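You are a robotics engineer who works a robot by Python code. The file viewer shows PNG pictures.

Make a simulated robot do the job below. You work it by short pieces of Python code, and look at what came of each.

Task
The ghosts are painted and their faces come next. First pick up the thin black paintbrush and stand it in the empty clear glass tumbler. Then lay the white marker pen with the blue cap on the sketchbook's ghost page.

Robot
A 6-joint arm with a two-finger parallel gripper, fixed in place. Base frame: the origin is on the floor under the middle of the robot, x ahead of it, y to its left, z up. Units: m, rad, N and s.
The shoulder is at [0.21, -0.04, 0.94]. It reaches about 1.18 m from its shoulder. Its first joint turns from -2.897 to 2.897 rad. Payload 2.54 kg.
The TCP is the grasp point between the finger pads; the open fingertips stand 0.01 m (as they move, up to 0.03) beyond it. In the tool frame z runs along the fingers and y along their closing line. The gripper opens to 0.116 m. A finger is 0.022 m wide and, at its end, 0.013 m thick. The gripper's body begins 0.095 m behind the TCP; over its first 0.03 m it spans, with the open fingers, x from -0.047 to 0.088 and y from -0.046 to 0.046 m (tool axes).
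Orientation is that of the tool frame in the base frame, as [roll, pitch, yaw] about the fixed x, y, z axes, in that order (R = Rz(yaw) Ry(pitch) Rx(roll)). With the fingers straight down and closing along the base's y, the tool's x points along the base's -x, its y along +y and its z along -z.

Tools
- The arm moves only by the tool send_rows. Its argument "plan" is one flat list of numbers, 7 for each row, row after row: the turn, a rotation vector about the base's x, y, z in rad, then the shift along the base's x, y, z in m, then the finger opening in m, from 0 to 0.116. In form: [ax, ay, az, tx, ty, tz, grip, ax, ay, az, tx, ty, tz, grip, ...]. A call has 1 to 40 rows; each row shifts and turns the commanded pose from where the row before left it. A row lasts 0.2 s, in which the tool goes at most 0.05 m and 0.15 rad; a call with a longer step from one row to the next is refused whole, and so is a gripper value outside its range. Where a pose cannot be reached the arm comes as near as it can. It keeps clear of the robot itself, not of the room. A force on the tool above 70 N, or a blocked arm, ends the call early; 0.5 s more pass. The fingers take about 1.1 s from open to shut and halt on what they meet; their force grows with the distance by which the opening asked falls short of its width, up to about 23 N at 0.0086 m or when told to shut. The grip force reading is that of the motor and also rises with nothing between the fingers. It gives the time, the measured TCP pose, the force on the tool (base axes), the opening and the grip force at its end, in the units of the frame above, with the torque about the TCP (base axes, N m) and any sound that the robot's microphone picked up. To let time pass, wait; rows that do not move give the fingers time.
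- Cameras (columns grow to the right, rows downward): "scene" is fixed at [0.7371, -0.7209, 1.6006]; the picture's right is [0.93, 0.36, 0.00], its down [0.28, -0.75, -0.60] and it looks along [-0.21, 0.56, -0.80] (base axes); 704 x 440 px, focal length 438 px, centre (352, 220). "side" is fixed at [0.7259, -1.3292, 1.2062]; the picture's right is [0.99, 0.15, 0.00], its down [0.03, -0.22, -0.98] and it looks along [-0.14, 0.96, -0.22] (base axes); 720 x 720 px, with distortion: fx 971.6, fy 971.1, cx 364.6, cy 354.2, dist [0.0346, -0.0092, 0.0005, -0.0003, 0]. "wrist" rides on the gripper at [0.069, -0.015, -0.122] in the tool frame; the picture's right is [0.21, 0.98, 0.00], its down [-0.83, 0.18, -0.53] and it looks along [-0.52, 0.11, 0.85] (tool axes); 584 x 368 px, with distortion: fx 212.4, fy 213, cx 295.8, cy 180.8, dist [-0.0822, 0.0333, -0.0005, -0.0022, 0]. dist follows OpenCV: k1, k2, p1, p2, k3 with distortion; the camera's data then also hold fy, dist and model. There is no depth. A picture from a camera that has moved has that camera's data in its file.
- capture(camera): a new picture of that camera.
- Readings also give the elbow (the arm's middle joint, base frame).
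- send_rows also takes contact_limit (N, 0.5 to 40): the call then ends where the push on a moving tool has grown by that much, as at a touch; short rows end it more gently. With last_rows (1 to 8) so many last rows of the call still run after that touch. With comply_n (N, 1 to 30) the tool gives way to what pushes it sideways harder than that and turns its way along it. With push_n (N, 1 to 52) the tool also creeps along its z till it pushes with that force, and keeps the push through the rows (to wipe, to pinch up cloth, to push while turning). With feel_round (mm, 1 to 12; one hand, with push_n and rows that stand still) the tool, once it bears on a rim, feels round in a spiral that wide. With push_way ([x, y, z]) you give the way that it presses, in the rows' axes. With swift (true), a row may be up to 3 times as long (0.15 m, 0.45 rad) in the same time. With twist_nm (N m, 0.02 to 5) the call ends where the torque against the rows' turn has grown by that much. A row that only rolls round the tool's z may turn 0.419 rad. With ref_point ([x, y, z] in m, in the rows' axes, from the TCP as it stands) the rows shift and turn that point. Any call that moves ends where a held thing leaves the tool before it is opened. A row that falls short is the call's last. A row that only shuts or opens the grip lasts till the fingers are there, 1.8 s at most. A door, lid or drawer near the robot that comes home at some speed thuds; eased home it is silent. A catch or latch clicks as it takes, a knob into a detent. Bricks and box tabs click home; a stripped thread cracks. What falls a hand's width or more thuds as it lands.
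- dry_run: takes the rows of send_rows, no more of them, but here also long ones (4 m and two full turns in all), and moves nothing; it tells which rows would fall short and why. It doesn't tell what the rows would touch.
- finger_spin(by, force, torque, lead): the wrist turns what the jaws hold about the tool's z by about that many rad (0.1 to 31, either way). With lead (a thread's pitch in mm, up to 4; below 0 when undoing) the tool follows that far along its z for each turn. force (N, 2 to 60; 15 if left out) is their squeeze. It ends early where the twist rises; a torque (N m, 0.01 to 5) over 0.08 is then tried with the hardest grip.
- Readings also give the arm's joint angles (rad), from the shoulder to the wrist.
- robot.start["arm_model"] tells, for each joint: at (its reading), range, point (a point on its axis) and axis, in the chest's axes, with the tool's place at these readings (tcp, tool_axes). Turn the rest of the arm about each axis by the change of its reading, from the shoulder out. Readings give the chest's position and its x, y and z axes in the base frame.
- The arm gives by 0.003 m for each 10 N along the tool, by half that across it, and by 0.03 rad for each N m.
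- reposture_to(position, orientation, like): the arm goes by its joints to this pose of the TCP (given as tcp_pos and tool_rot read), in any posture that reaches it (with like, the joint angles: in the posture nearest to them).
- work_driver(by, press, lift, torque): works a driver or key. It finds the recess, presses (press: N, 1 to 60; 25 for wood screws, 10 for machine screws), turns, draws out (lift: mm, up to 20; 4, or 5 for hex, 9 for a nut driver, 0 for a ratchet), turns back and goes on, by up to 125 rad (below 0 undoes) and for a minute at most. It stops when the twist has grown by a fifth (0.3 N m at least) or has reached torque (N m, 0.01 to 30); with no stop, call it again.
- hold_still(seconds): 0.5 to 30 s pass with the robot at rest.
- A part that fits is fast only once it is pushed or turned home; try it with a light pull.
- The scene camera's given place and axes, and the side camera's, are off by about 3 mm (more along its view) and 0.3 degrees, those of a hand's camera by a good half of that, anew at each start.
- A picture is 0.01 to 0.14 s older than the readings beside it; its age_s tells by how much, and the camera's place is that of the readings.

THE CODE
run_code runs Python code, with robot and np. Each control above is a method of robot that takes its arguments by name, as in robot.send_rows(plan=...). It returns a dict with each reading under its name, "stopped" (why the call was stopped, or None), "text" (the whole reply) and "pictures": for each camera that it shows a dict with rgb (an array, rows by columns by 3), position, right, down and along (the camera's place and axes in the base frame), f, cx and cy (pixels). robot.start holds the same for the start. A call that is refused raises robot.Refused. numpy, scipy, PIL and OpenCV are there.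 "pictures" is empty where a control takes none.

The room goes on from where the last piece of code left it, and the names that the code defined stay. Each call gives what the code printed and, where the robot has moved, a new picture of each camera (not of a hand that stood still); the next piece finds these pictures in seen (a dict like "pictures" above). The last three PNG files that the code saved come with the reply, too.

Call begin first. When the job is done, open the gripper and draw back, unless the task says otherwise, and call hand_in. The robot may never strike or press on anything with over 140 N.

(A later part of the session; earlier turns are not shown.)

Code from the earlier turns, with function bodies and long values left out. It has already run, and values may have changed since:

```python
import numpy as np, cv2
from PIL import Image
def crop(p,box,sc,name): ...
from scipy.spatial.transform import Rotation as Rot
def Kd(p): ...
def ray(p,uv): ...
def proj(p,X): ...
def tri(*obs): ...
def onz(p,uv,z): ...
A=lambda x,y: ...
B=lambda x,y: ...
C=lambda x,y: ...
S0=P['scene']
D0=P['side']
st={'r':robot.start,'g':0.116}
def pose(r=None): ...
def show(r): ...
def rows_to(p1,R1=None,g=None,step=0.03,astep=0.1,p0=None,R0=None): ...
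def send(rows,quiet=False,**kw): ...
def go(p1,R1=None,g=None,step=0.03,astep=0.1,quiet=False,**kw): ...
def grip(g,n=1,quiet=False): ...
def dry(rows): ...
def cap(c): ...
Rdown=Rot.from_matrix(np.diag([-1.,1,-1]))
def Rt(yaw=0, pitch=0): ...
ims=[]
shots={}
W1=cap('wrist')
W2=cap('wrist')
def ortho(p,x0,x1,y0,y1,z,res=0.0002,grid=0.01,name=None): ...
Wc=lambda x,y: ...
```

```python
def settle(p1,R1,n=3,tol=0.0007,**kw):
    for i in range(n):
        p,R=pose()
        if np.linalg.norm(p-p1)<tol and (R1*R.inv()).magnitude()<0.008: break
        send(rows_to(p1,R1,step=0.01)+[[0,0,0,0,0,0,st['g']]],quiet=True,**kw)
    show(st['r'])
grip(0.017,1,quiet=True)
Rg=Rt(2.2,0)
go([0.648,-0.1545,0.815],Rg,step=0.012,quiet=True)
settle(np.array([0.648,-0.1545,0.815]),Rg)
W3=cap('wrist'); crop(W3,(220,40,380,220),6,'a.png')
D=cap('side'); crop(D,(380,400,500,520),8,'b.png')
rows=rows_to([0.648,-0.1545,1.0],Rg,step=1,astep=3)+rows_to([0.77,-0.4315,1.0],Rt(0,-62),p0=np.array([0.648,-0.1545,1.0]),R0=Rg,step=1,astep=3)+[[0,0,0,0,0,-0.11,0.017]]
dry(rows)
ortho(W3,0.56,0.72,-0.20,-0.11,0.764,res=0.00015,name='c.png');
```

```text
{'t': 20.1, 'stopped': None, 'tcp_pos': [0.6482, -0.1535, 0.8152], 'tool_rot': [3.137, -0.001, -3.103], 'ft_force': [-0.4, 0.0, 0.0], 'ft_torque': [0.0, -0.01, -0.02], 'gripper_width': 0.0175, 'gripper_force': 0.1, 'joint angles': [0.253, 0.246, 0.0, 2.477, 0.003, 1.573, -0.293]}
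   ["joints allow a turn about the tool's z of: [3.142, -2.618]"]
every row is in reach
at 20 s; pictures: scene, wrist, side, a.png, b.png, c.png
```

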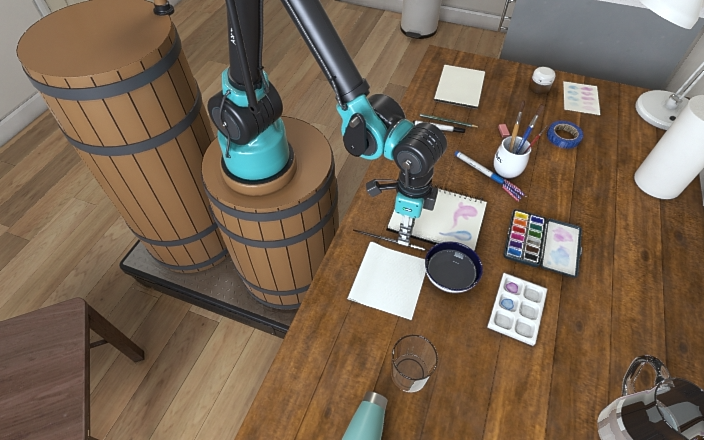

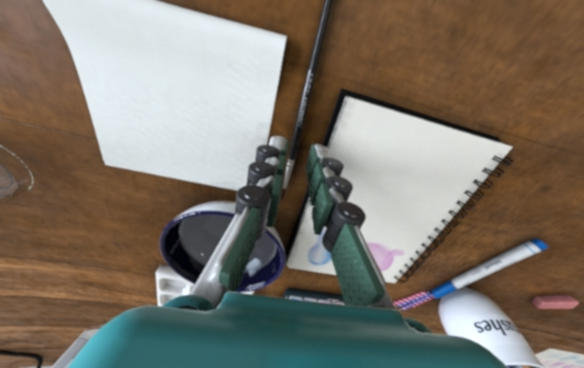

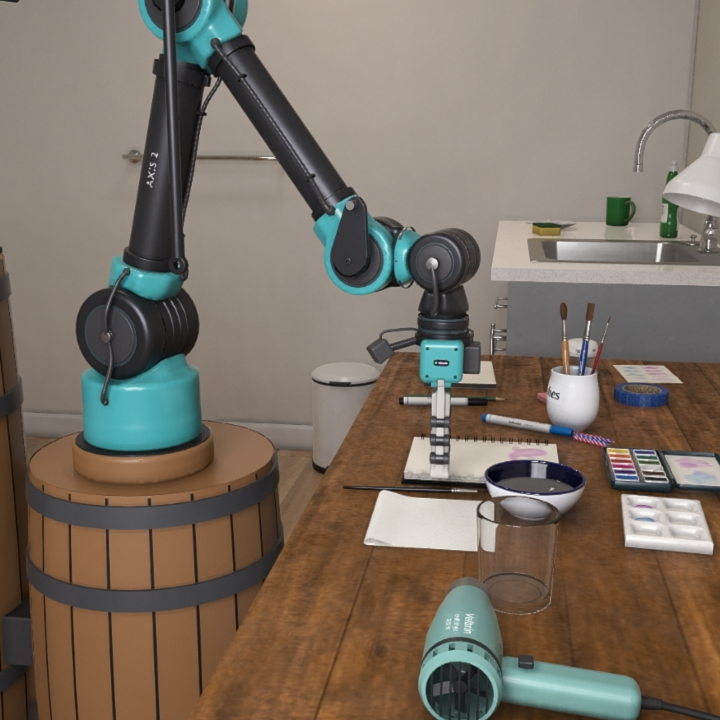

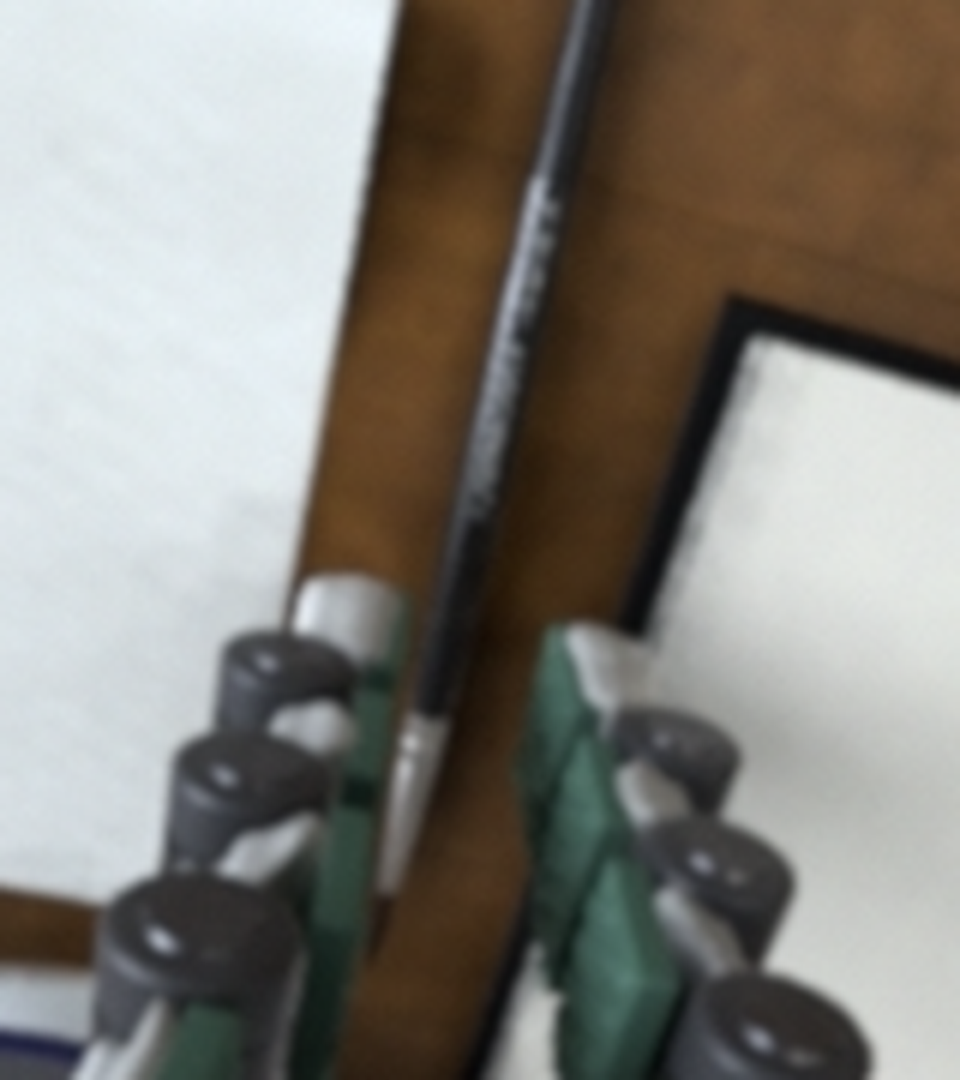

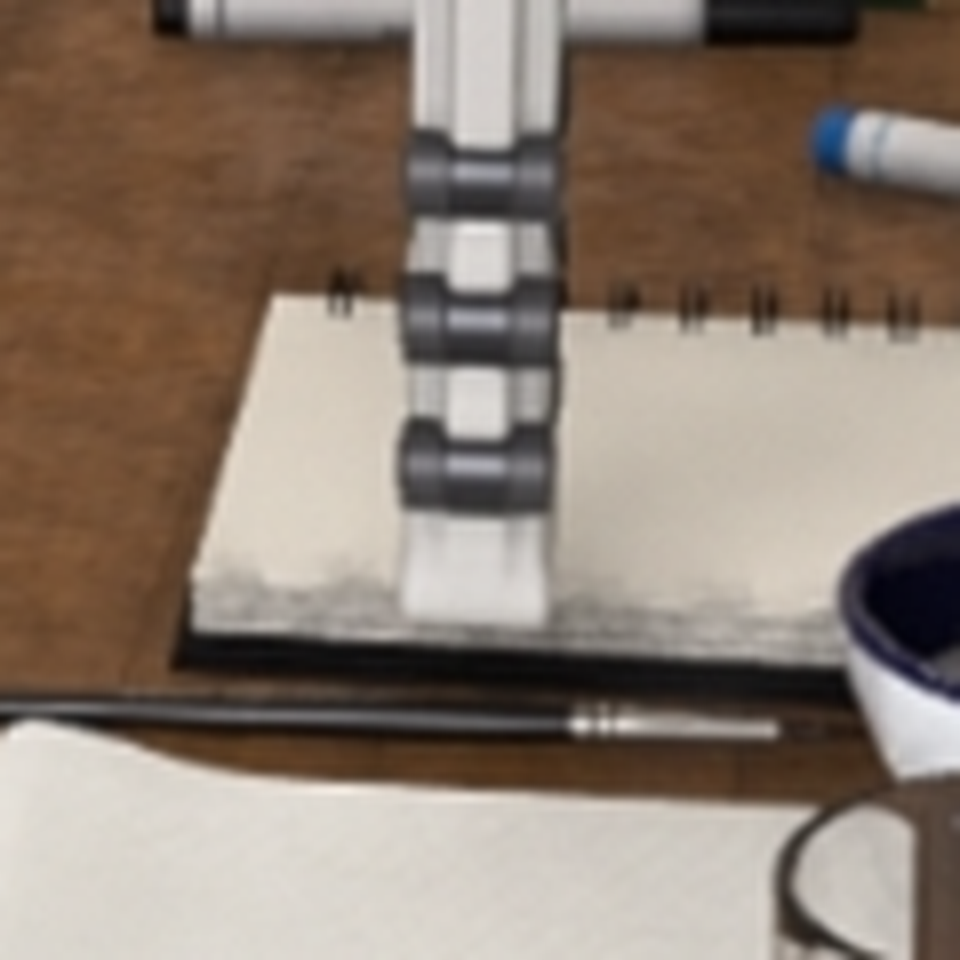

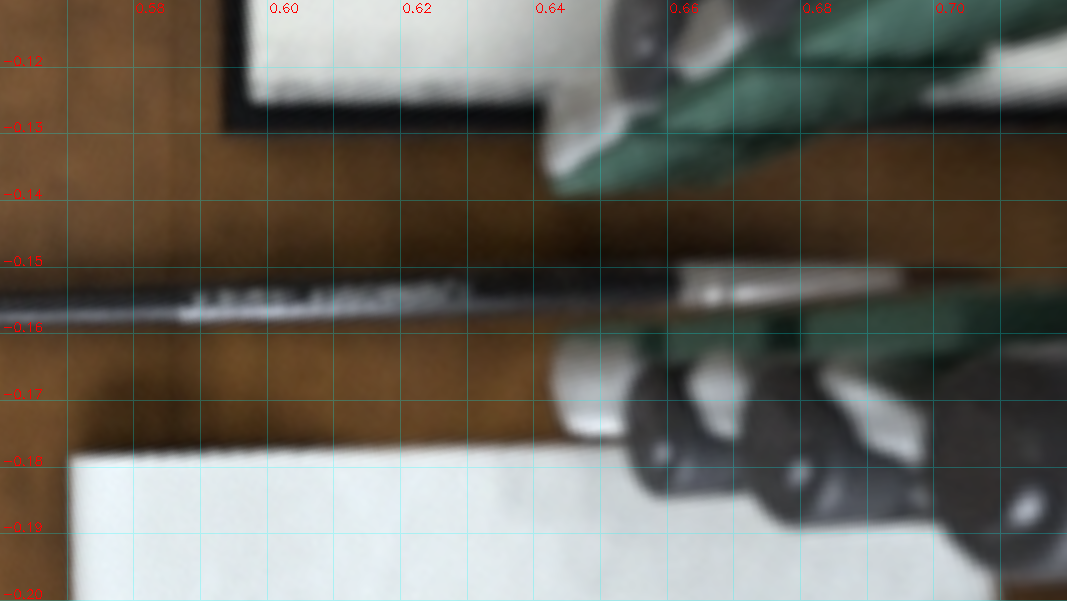

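```python
grip(0.014,2,quiet=True)
r=send([[0,0,0,0,-0.0012/4,-0.004,0.014]]*4+[[0,0,0,0,0,0,0.014]],contact_limit=4)
W4=cap('wrist'); crop(W4,(220,40,380,220),6,'a.png')
D=cap('side'); crop(D,(380,400,500,520),8,'b.png')
```

```text
{'t': 22.4, 'stopped': None, 'tcp_pos': [0.6477, -0.1555, 0.7983], 'tool_rot': [3.139, 0.003, -3.103], 'ft_force': [-0.1, -0.1, 0.3], 'ft_torque': [0.01, -0.02, 0.0], 'gripper_width': 0.0142, 'gripper_force': 0.1, 'joint angles': [0.258, 0.284, 0.0, 2.529, 0.002, 1.567, -0.298]}
   ["joints allow a turn about the tool's z of: [3.316, -2.618]"]
at 22 s; pictures: scene, wrist, side, a.png, b.png
```

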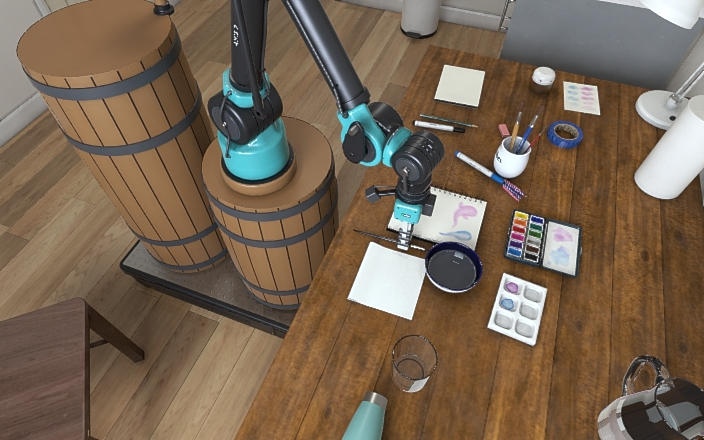

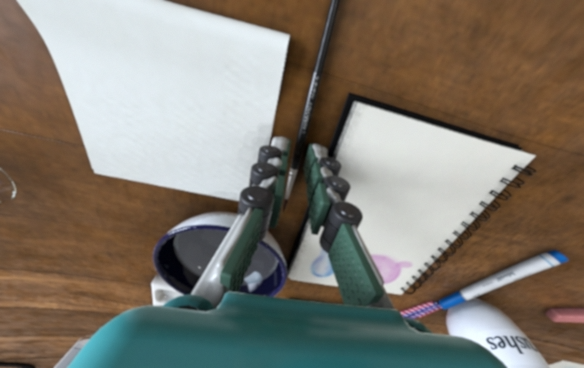

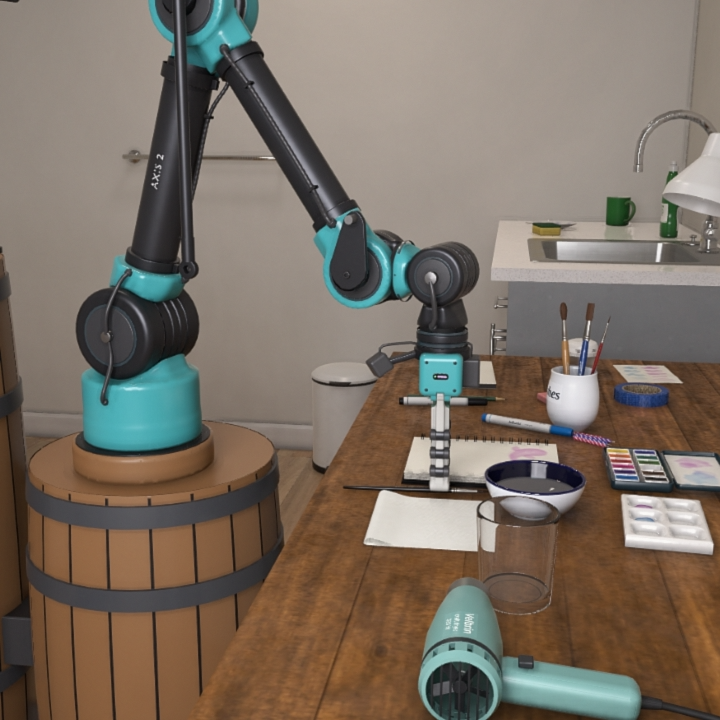

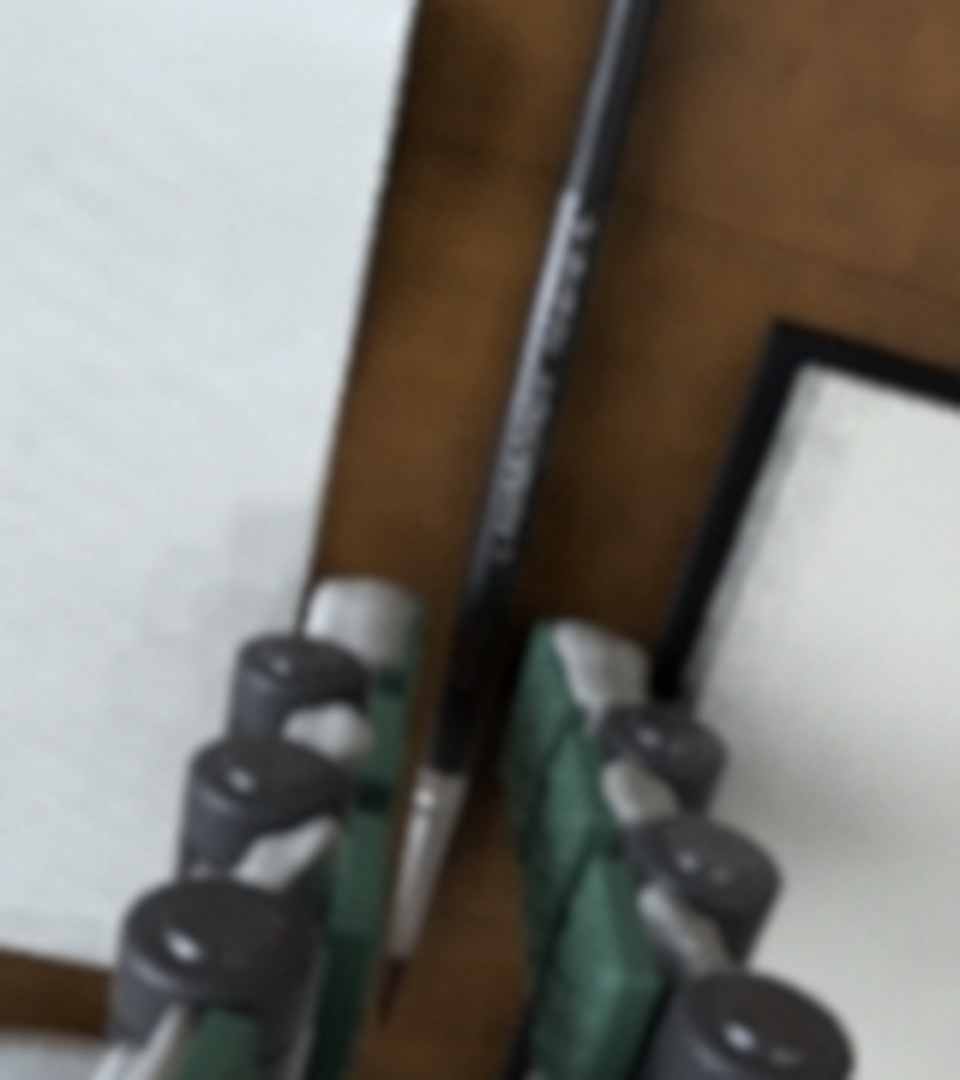

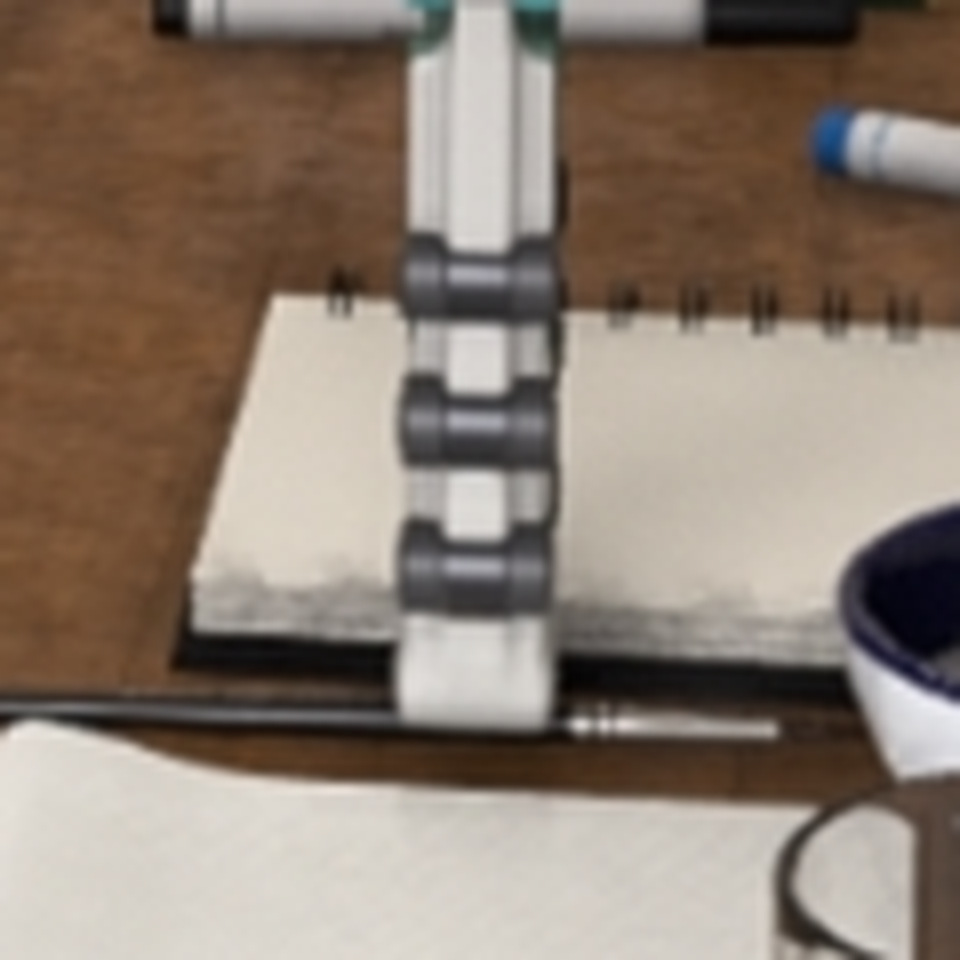

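```python
r=send([[0,0,0,0,0.0004,-0.0015,0.014]]*2+[[0,0,0,0,0,-0.001,0.014]]*14,contact_limit=3)
r=robot.hold_still(seconds=0.6); st['r']=r; show(r)
W4=cap('wrist'); crop(W4,(220,40,380,220),6,'a.png')
D=cap('side'); crop(D,(380,400,500,520),8,'b.png')
```

```text
{'t': 24.9, 'stopped': "stopped in row 10: the force on the tool changed by as much as was asked; the commanded pose now lies on the row's line, as far along as the tool got", 'tcp_pos': [0.649, -0.1542, 0.7893], 'tool_rot': [3.139, 0.003, -3.103], 'ft_force': [0.4, 0.0, 0.7], 'ft_torque': [0.03, -0.04, 0.0], 'gripper_width': 0.014, 'gripper_force': 0.0, 'joint angles': [0.257, 0.305, 0.0, 2.557, 0.002, 1.567, -0.295]}
   ["joints allow a turn about the tool's z of: [3.142, -2.618]", "stopped in row 10: the force on the tool changed by as much as was asked; the commanded pose now lies on the row's line, as far along as the tool got"]
{'t': 25.5, 'stopped': None, 'tcp_pos': [0.6489, -0.1545, 0.7892], 'tool_rot': [3.139, 0.003, -3.103], 'ft_force': [0.6, 0.5, 0.7], 'ft_torque': [-0.03, 0.02, 0.0], 'gripper_width': 0.0144, 'gripper_force': 0.1, 'joint angles': [0.257, 0.305, 0.0, 2.557, 0.002, 1.567, -0.295]}
   ['mean force: [0.4, 0.15, 1.06]']
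at 26 s; pictures: scene, wrist, side, a.png, b.png
```

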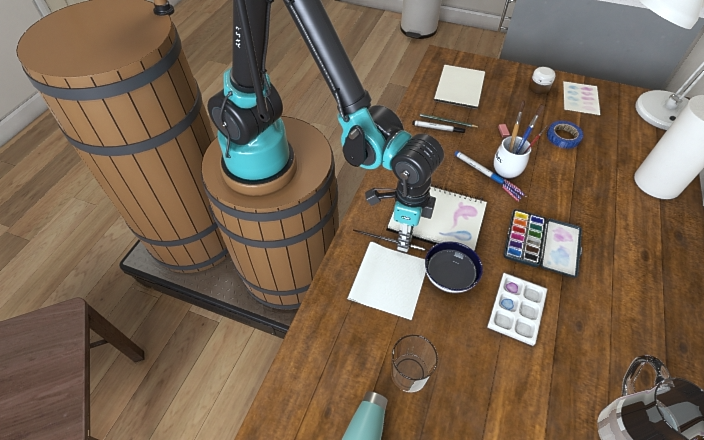

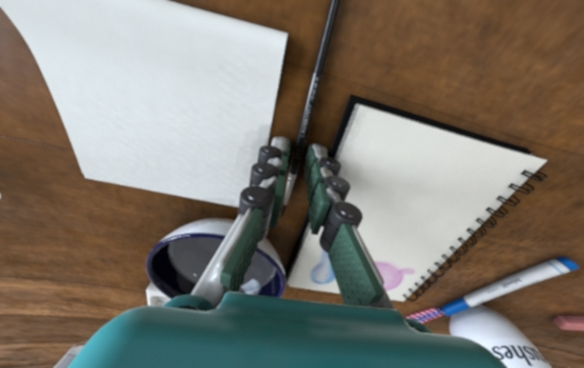

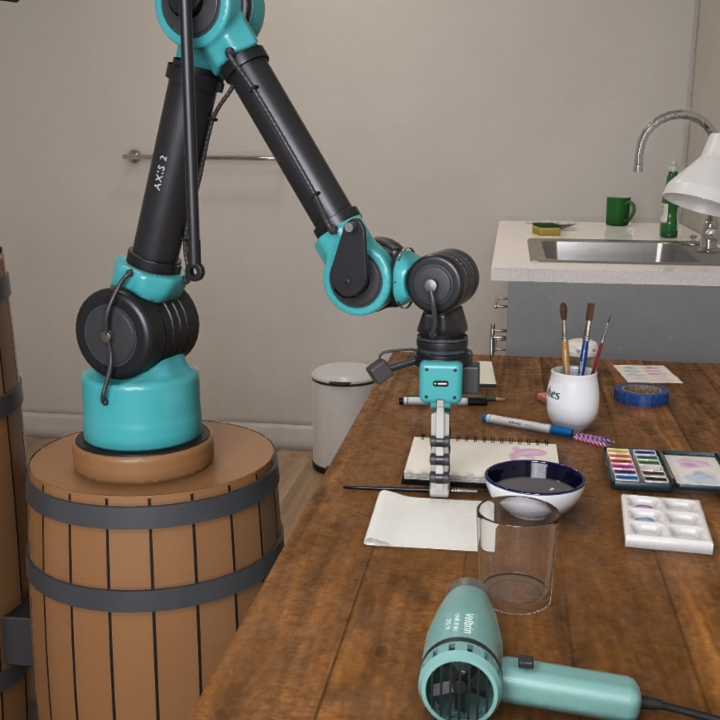

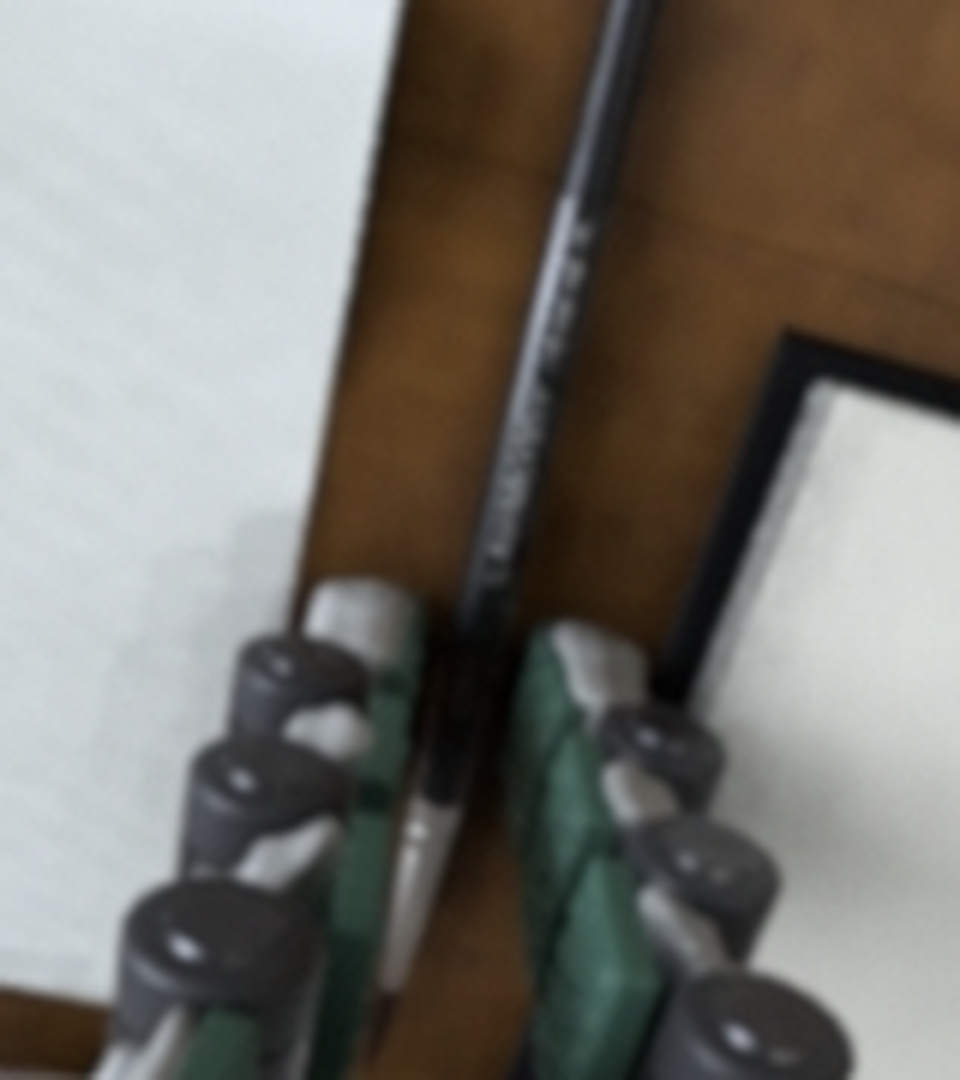

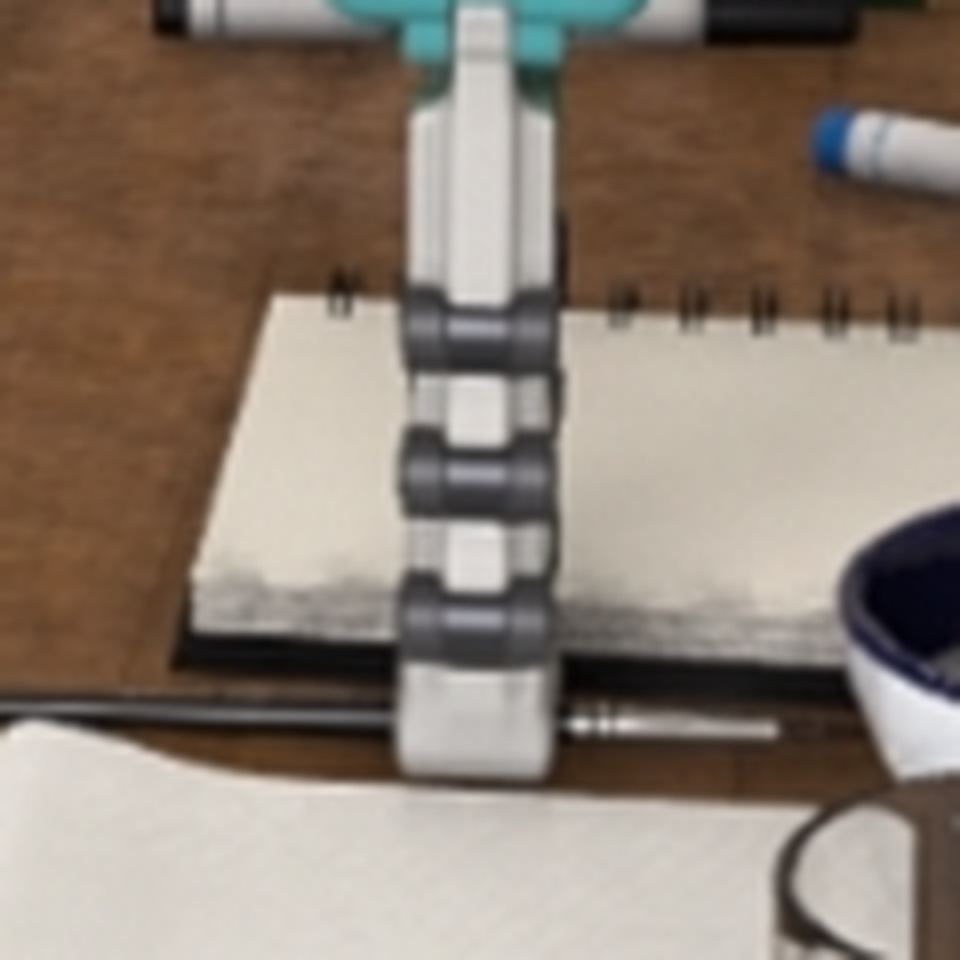

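```python
r=send([[0,0,0,0,0,-0.0005,0.011],[0,0,0,0,0,-0.0005,0.008],[0,0,0,0,0,0,0.008]])
r=grip(0.0,3)
r=send([[0,0,0,0,0,0.003,0.0]]*5+[[0,0,0,0,0,0,0]]*2)
W4=cap('wrist'); crop(W4,(220,40,380,220),6,'a.png')
D=cap('side'); crop(D,(330,410,510,520),7,'b.png')
```

```text
{'t': 27.1, 'stopped': None, 'tcp_pos': [0.6487, -0.1547, 0.7893], 'tool_rot': [3.136, 0.005, -3.103], 'ft_force': [0.8, -2.2, 3.2], 'ft_torque': [-0.04, 0.02, 0.0], 'gripper_width': 0.0076, 'gripper_force': 1.3, 'joint angles': [0.258, 0.309, 0.0, 2.559, 0.005, 1.567, -0.298]}
   ["joints allow a turn about the tool's z of: [3.316, -2.618]"]
{'t': 28.1, 'stopped': None, 'tcp_pos': [0.6484, -0.1548, 0.7892], 'tool_rot': [3.138, 0.005, -3.102], 'ft_force': [1.6, -1.0, 4.1], 'ft_torque': [-0.09, -0.02, 0.02], 'gripper_width': 0.0073, 'gripper_force': 22.9, 'joint angles': [0.26, 0.307, 0.0, 2.56, 0.005, 1.566, -0.298]}
   ['mean force: [1.2, -1.2, 3.97]', "joints allow a turn about the tool's z of: [3.316, -2.618]"]
{'t': 29.7, 'stopped': None, 'tcp_pos': [0.6485, -0.1558, 0.8026], 'tool_rot': [3.136, 0.005, -3.103], 'ft_force': [0.1, 0.0, -0.7], 'ft_torque': [-0.04, 0.0, -0.01], 'gripper_width': 0.0073, 'gripper_force': 23.3, 'joint angles': [0.26, 0.274, 0.0, 2.517, 0.007, 1.566, -0.298]}
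   ['mean force: [-0.43, -0.2, -0.25]', "joints allow a turn about the tool's z of: [3.316, -2.618]"]
at 30 s; pictures: scene, wrist, side, a.png, b.png
```

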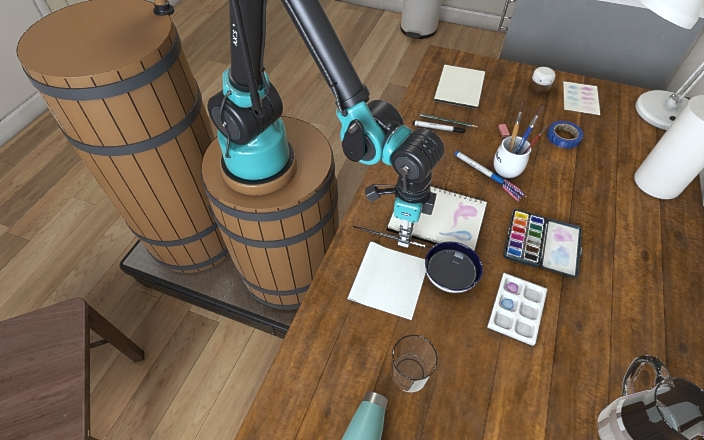

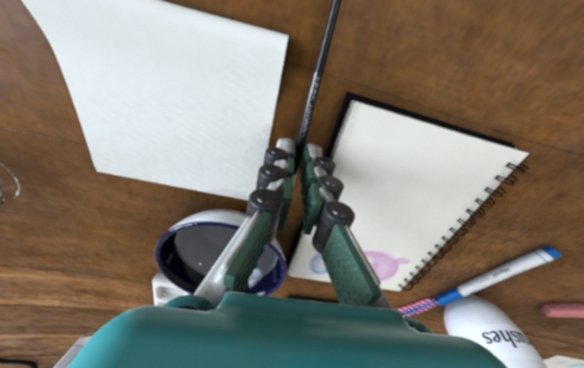

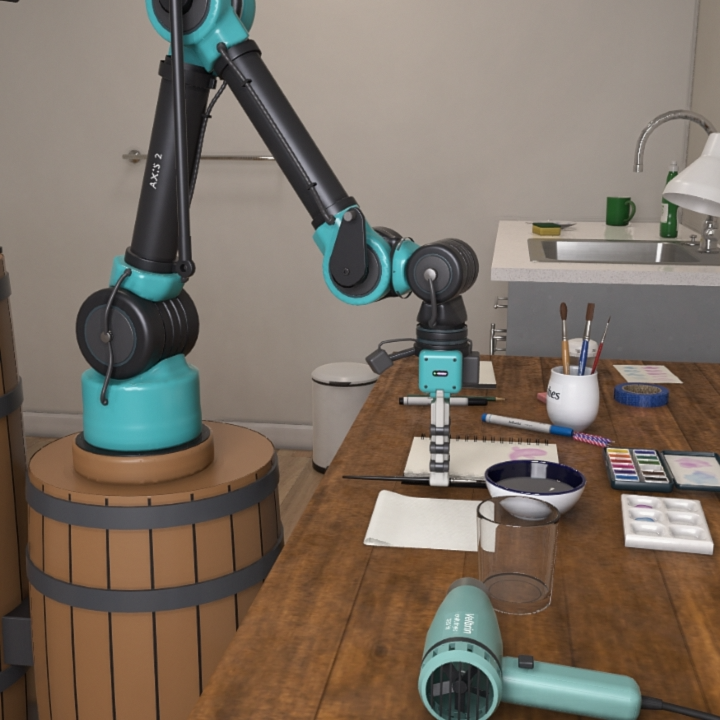

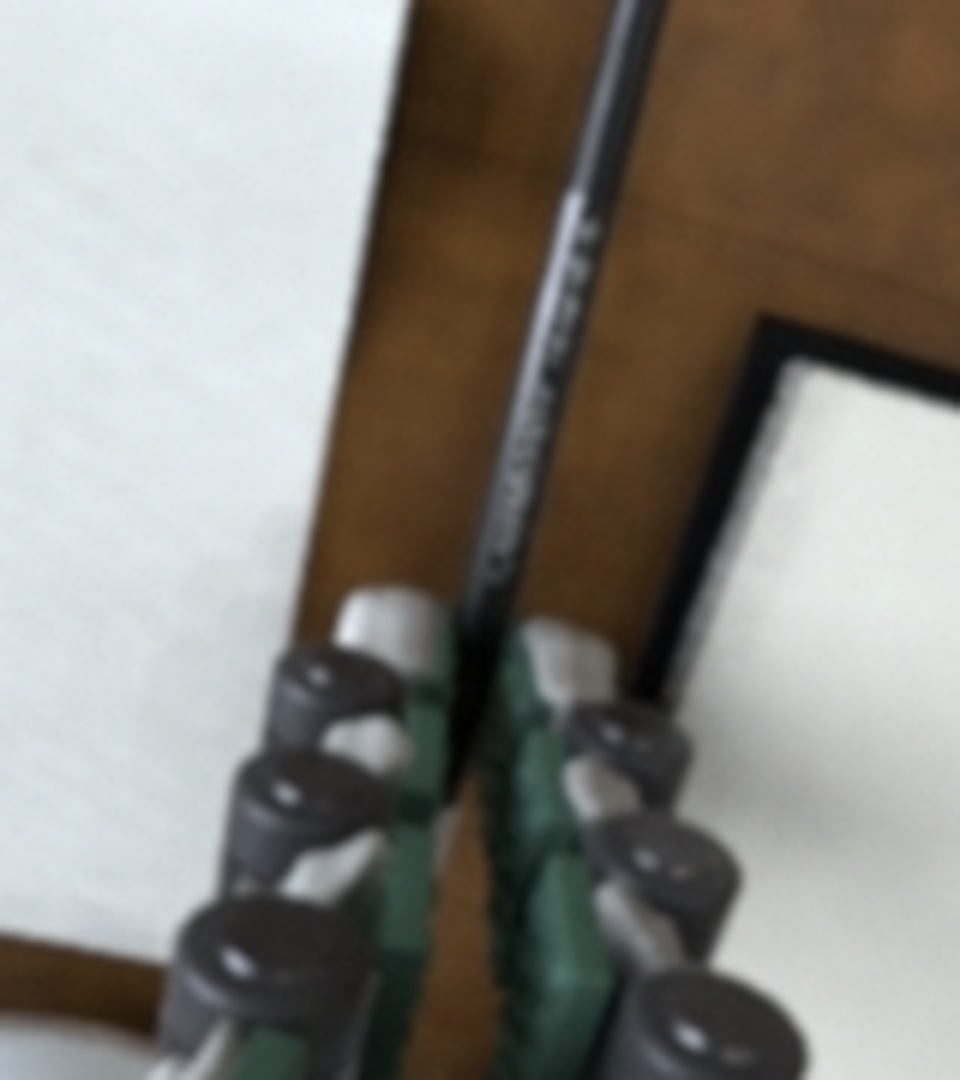

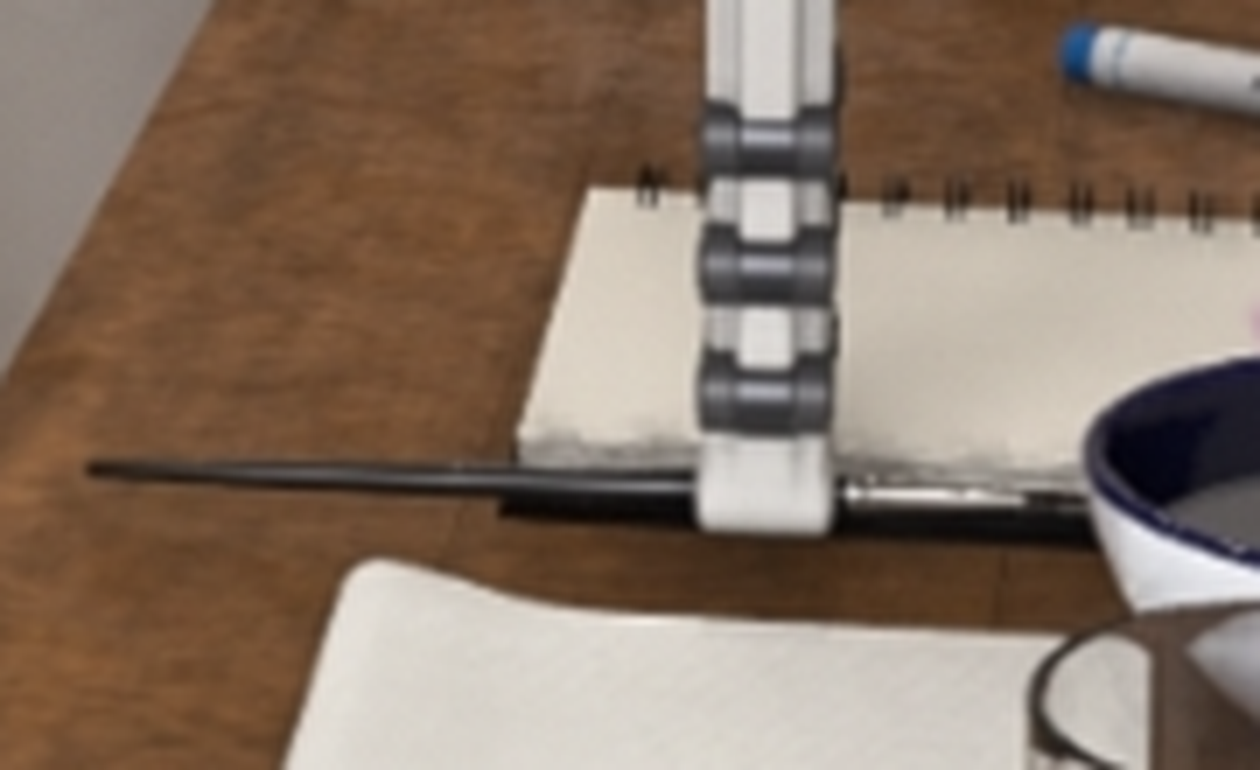

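```python
foot_t=np.array([0.1245,0,0.0245]); top_t=np.array([-0.061,0,0.0235])
go([0.6485,-0.1555,0.87],Rg,step=0.012,quiet=True)
go([0.6485,-0.1555,1.02],Rg,step=0.025,quiet=True)
Rp=Rt(0,-66)
G=np.array([0.742,-0.4315])
ft=np.array([G[0]-0.010,G[1],0.895])
pt=ft-Rp.apply(foot_t); print(pt)
rows=rows_to(pt,Rp,step=0.015,astep=0.05); dry(rows)
send(rows+[[0,0,0,0,0,0,0]]*2)
D=cap('side'); S=cap('scene'); W=cap('wrist')
def mark(p,pts,box,sc,name):
    im=Image.fromarray(p['rgb']).crop(box); im=np.array(im.resize((int(im.width*sc),int(im.height*sc)),Image.LANCZOS))
    for q in proj(p,np.array(pts)):
        cv2.circle(im,(int((q[0]+.5-box[0])*sc),int((q[1]+.5-box[1])*sc)),3,(255,0,0),1)
    Image.fromarray(im).save(name)
p,R=pose()
mk=[p+R.apply(foot_t),p+R.apply(top_t)]
print(mk)
mark(D,mk,(420,260,640,630),3,'a.png'); mark(S,mk,(360,240,520,410),6,'b.png')
```

```text
[ 0.7603 -0.4315  1.0187]
every row is in reach
{'t': 38.3, 'stopped': None, 'tcp_pos': [0.7626, -0.4316, 1.0202], 'tool_rot': [3.117, 1.153, 3.126], 'ft_force': [0.4, 0.2, -0.2], 'ft_torque': [-0.02, -0.03, 0.0], 'gripper_width': 0.0073, 'gripper_force': 23.6, 'joint angles': [0.874, 0.243, 0.0, 2.26, 1.049, 0.953, -1.241]}
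   ['mean force: [-0.22, -0.22, -0.19]', "joints allow a turn about the tool's z of: [4.189, -1.745]"]
[array([ 0.7345, -0.4306,  0.8965]), array([ 0.8088, -0.4317,  1.0664])]
at 38 s; pictures: scene, wrist, side, a.png, b.png
```

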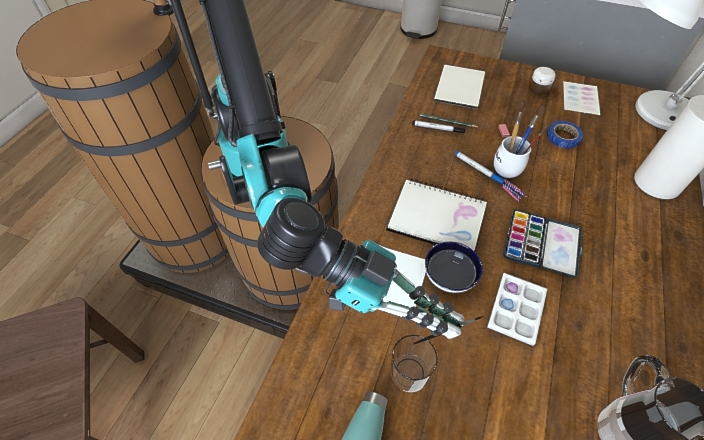

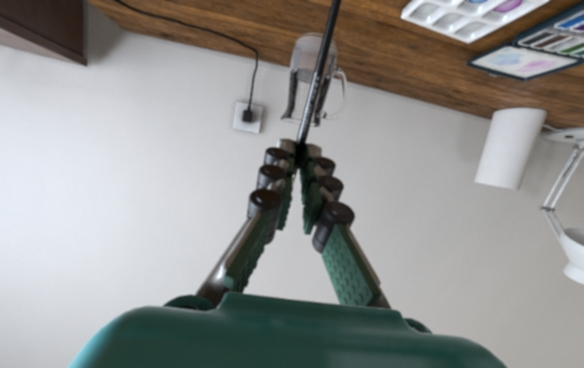

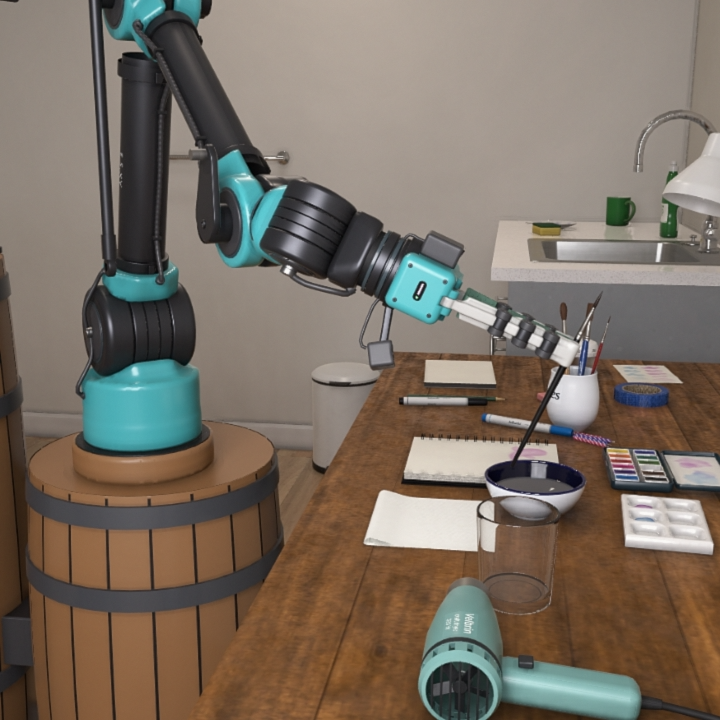

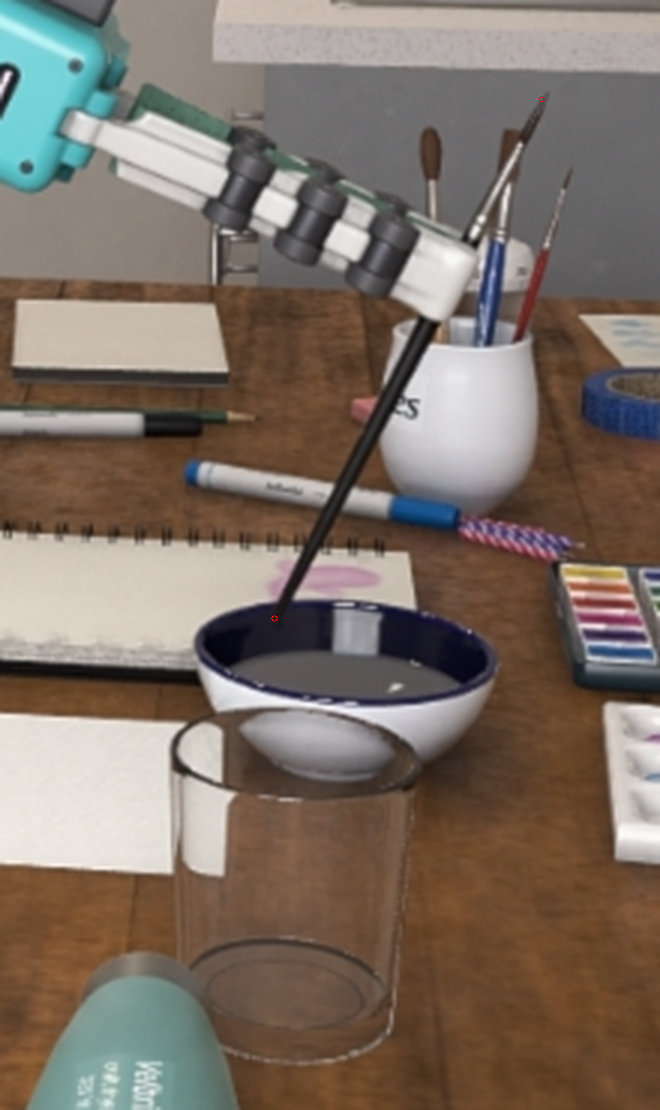

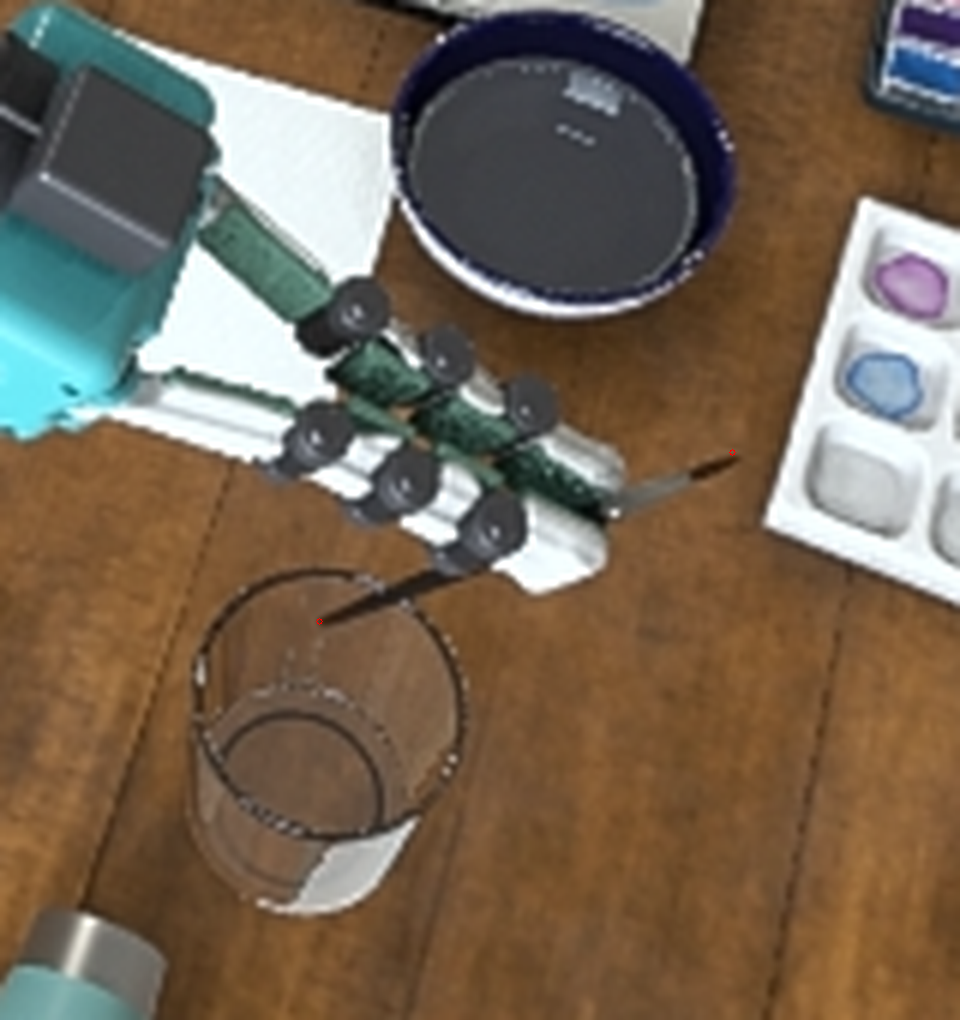

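```python
ft=np.array([0.735,G[1],0.795]); pt=ft-Rp.apply(foot_t)
p,R=pose()
r=send(rows_to(pt,R,step=0.005)+[[0,0,0,0,0,0,0]]*2,contact_limit=3)
def circ(r,z,n=16): return [[G[0]+r*np.cos(a),G[1]+r*np.sin(a),z] for a in np.linspace(0,2*np.pi,n,endpoint=False)]
D=cap('side'); S=cap('scene')
p,R=pose(); mk=[p+R.apply(foot_t),p+R.apply(top_t)]; print(mk)
mark(D,mk+circ(0.039,0.853)+circ(0.035,0.7615),(460,390,620,630),5,'a.png'); mark(S,mk,(370,290,490,410),7,'b.png')
for uv in [(420+288/3-.5,260+940/3-.5)]:
    o,v=ray(D0,uv); t=(G[1]+0.032-o[1])/v[1]; print(o+t*v)
```

```text
{'t': 43.1, 'stopped': None, 'tcp_pos': [0.7625, -0.4325, 0.918], 'tool_rot': [3.117, 1.153, 3.126], 'ft_force': [0.8, -0.6, 0.3], 'ft_torque': [0.0, -0.02, -0.03], 'gripper_width': 0.0073, 'gripper_force': 23.1, 'joint angles': [0.876, 0.433, 0.0, 2.536, 1.049, 0.955, -1.241]}
   ['mean force: [0.28, 0.12, 0.07]', "joints allow a turn about the tool's z of: [4.189, -1.745]"]
[array([ 0.7344, -0.4315,  0.7943]), array([ 0.8087, -0.4326,  0.9642])]
[ 0.7428 -0.3995  0.7718]
at 43 s; pictures: scene, wrist, side, a.png, b.png
```

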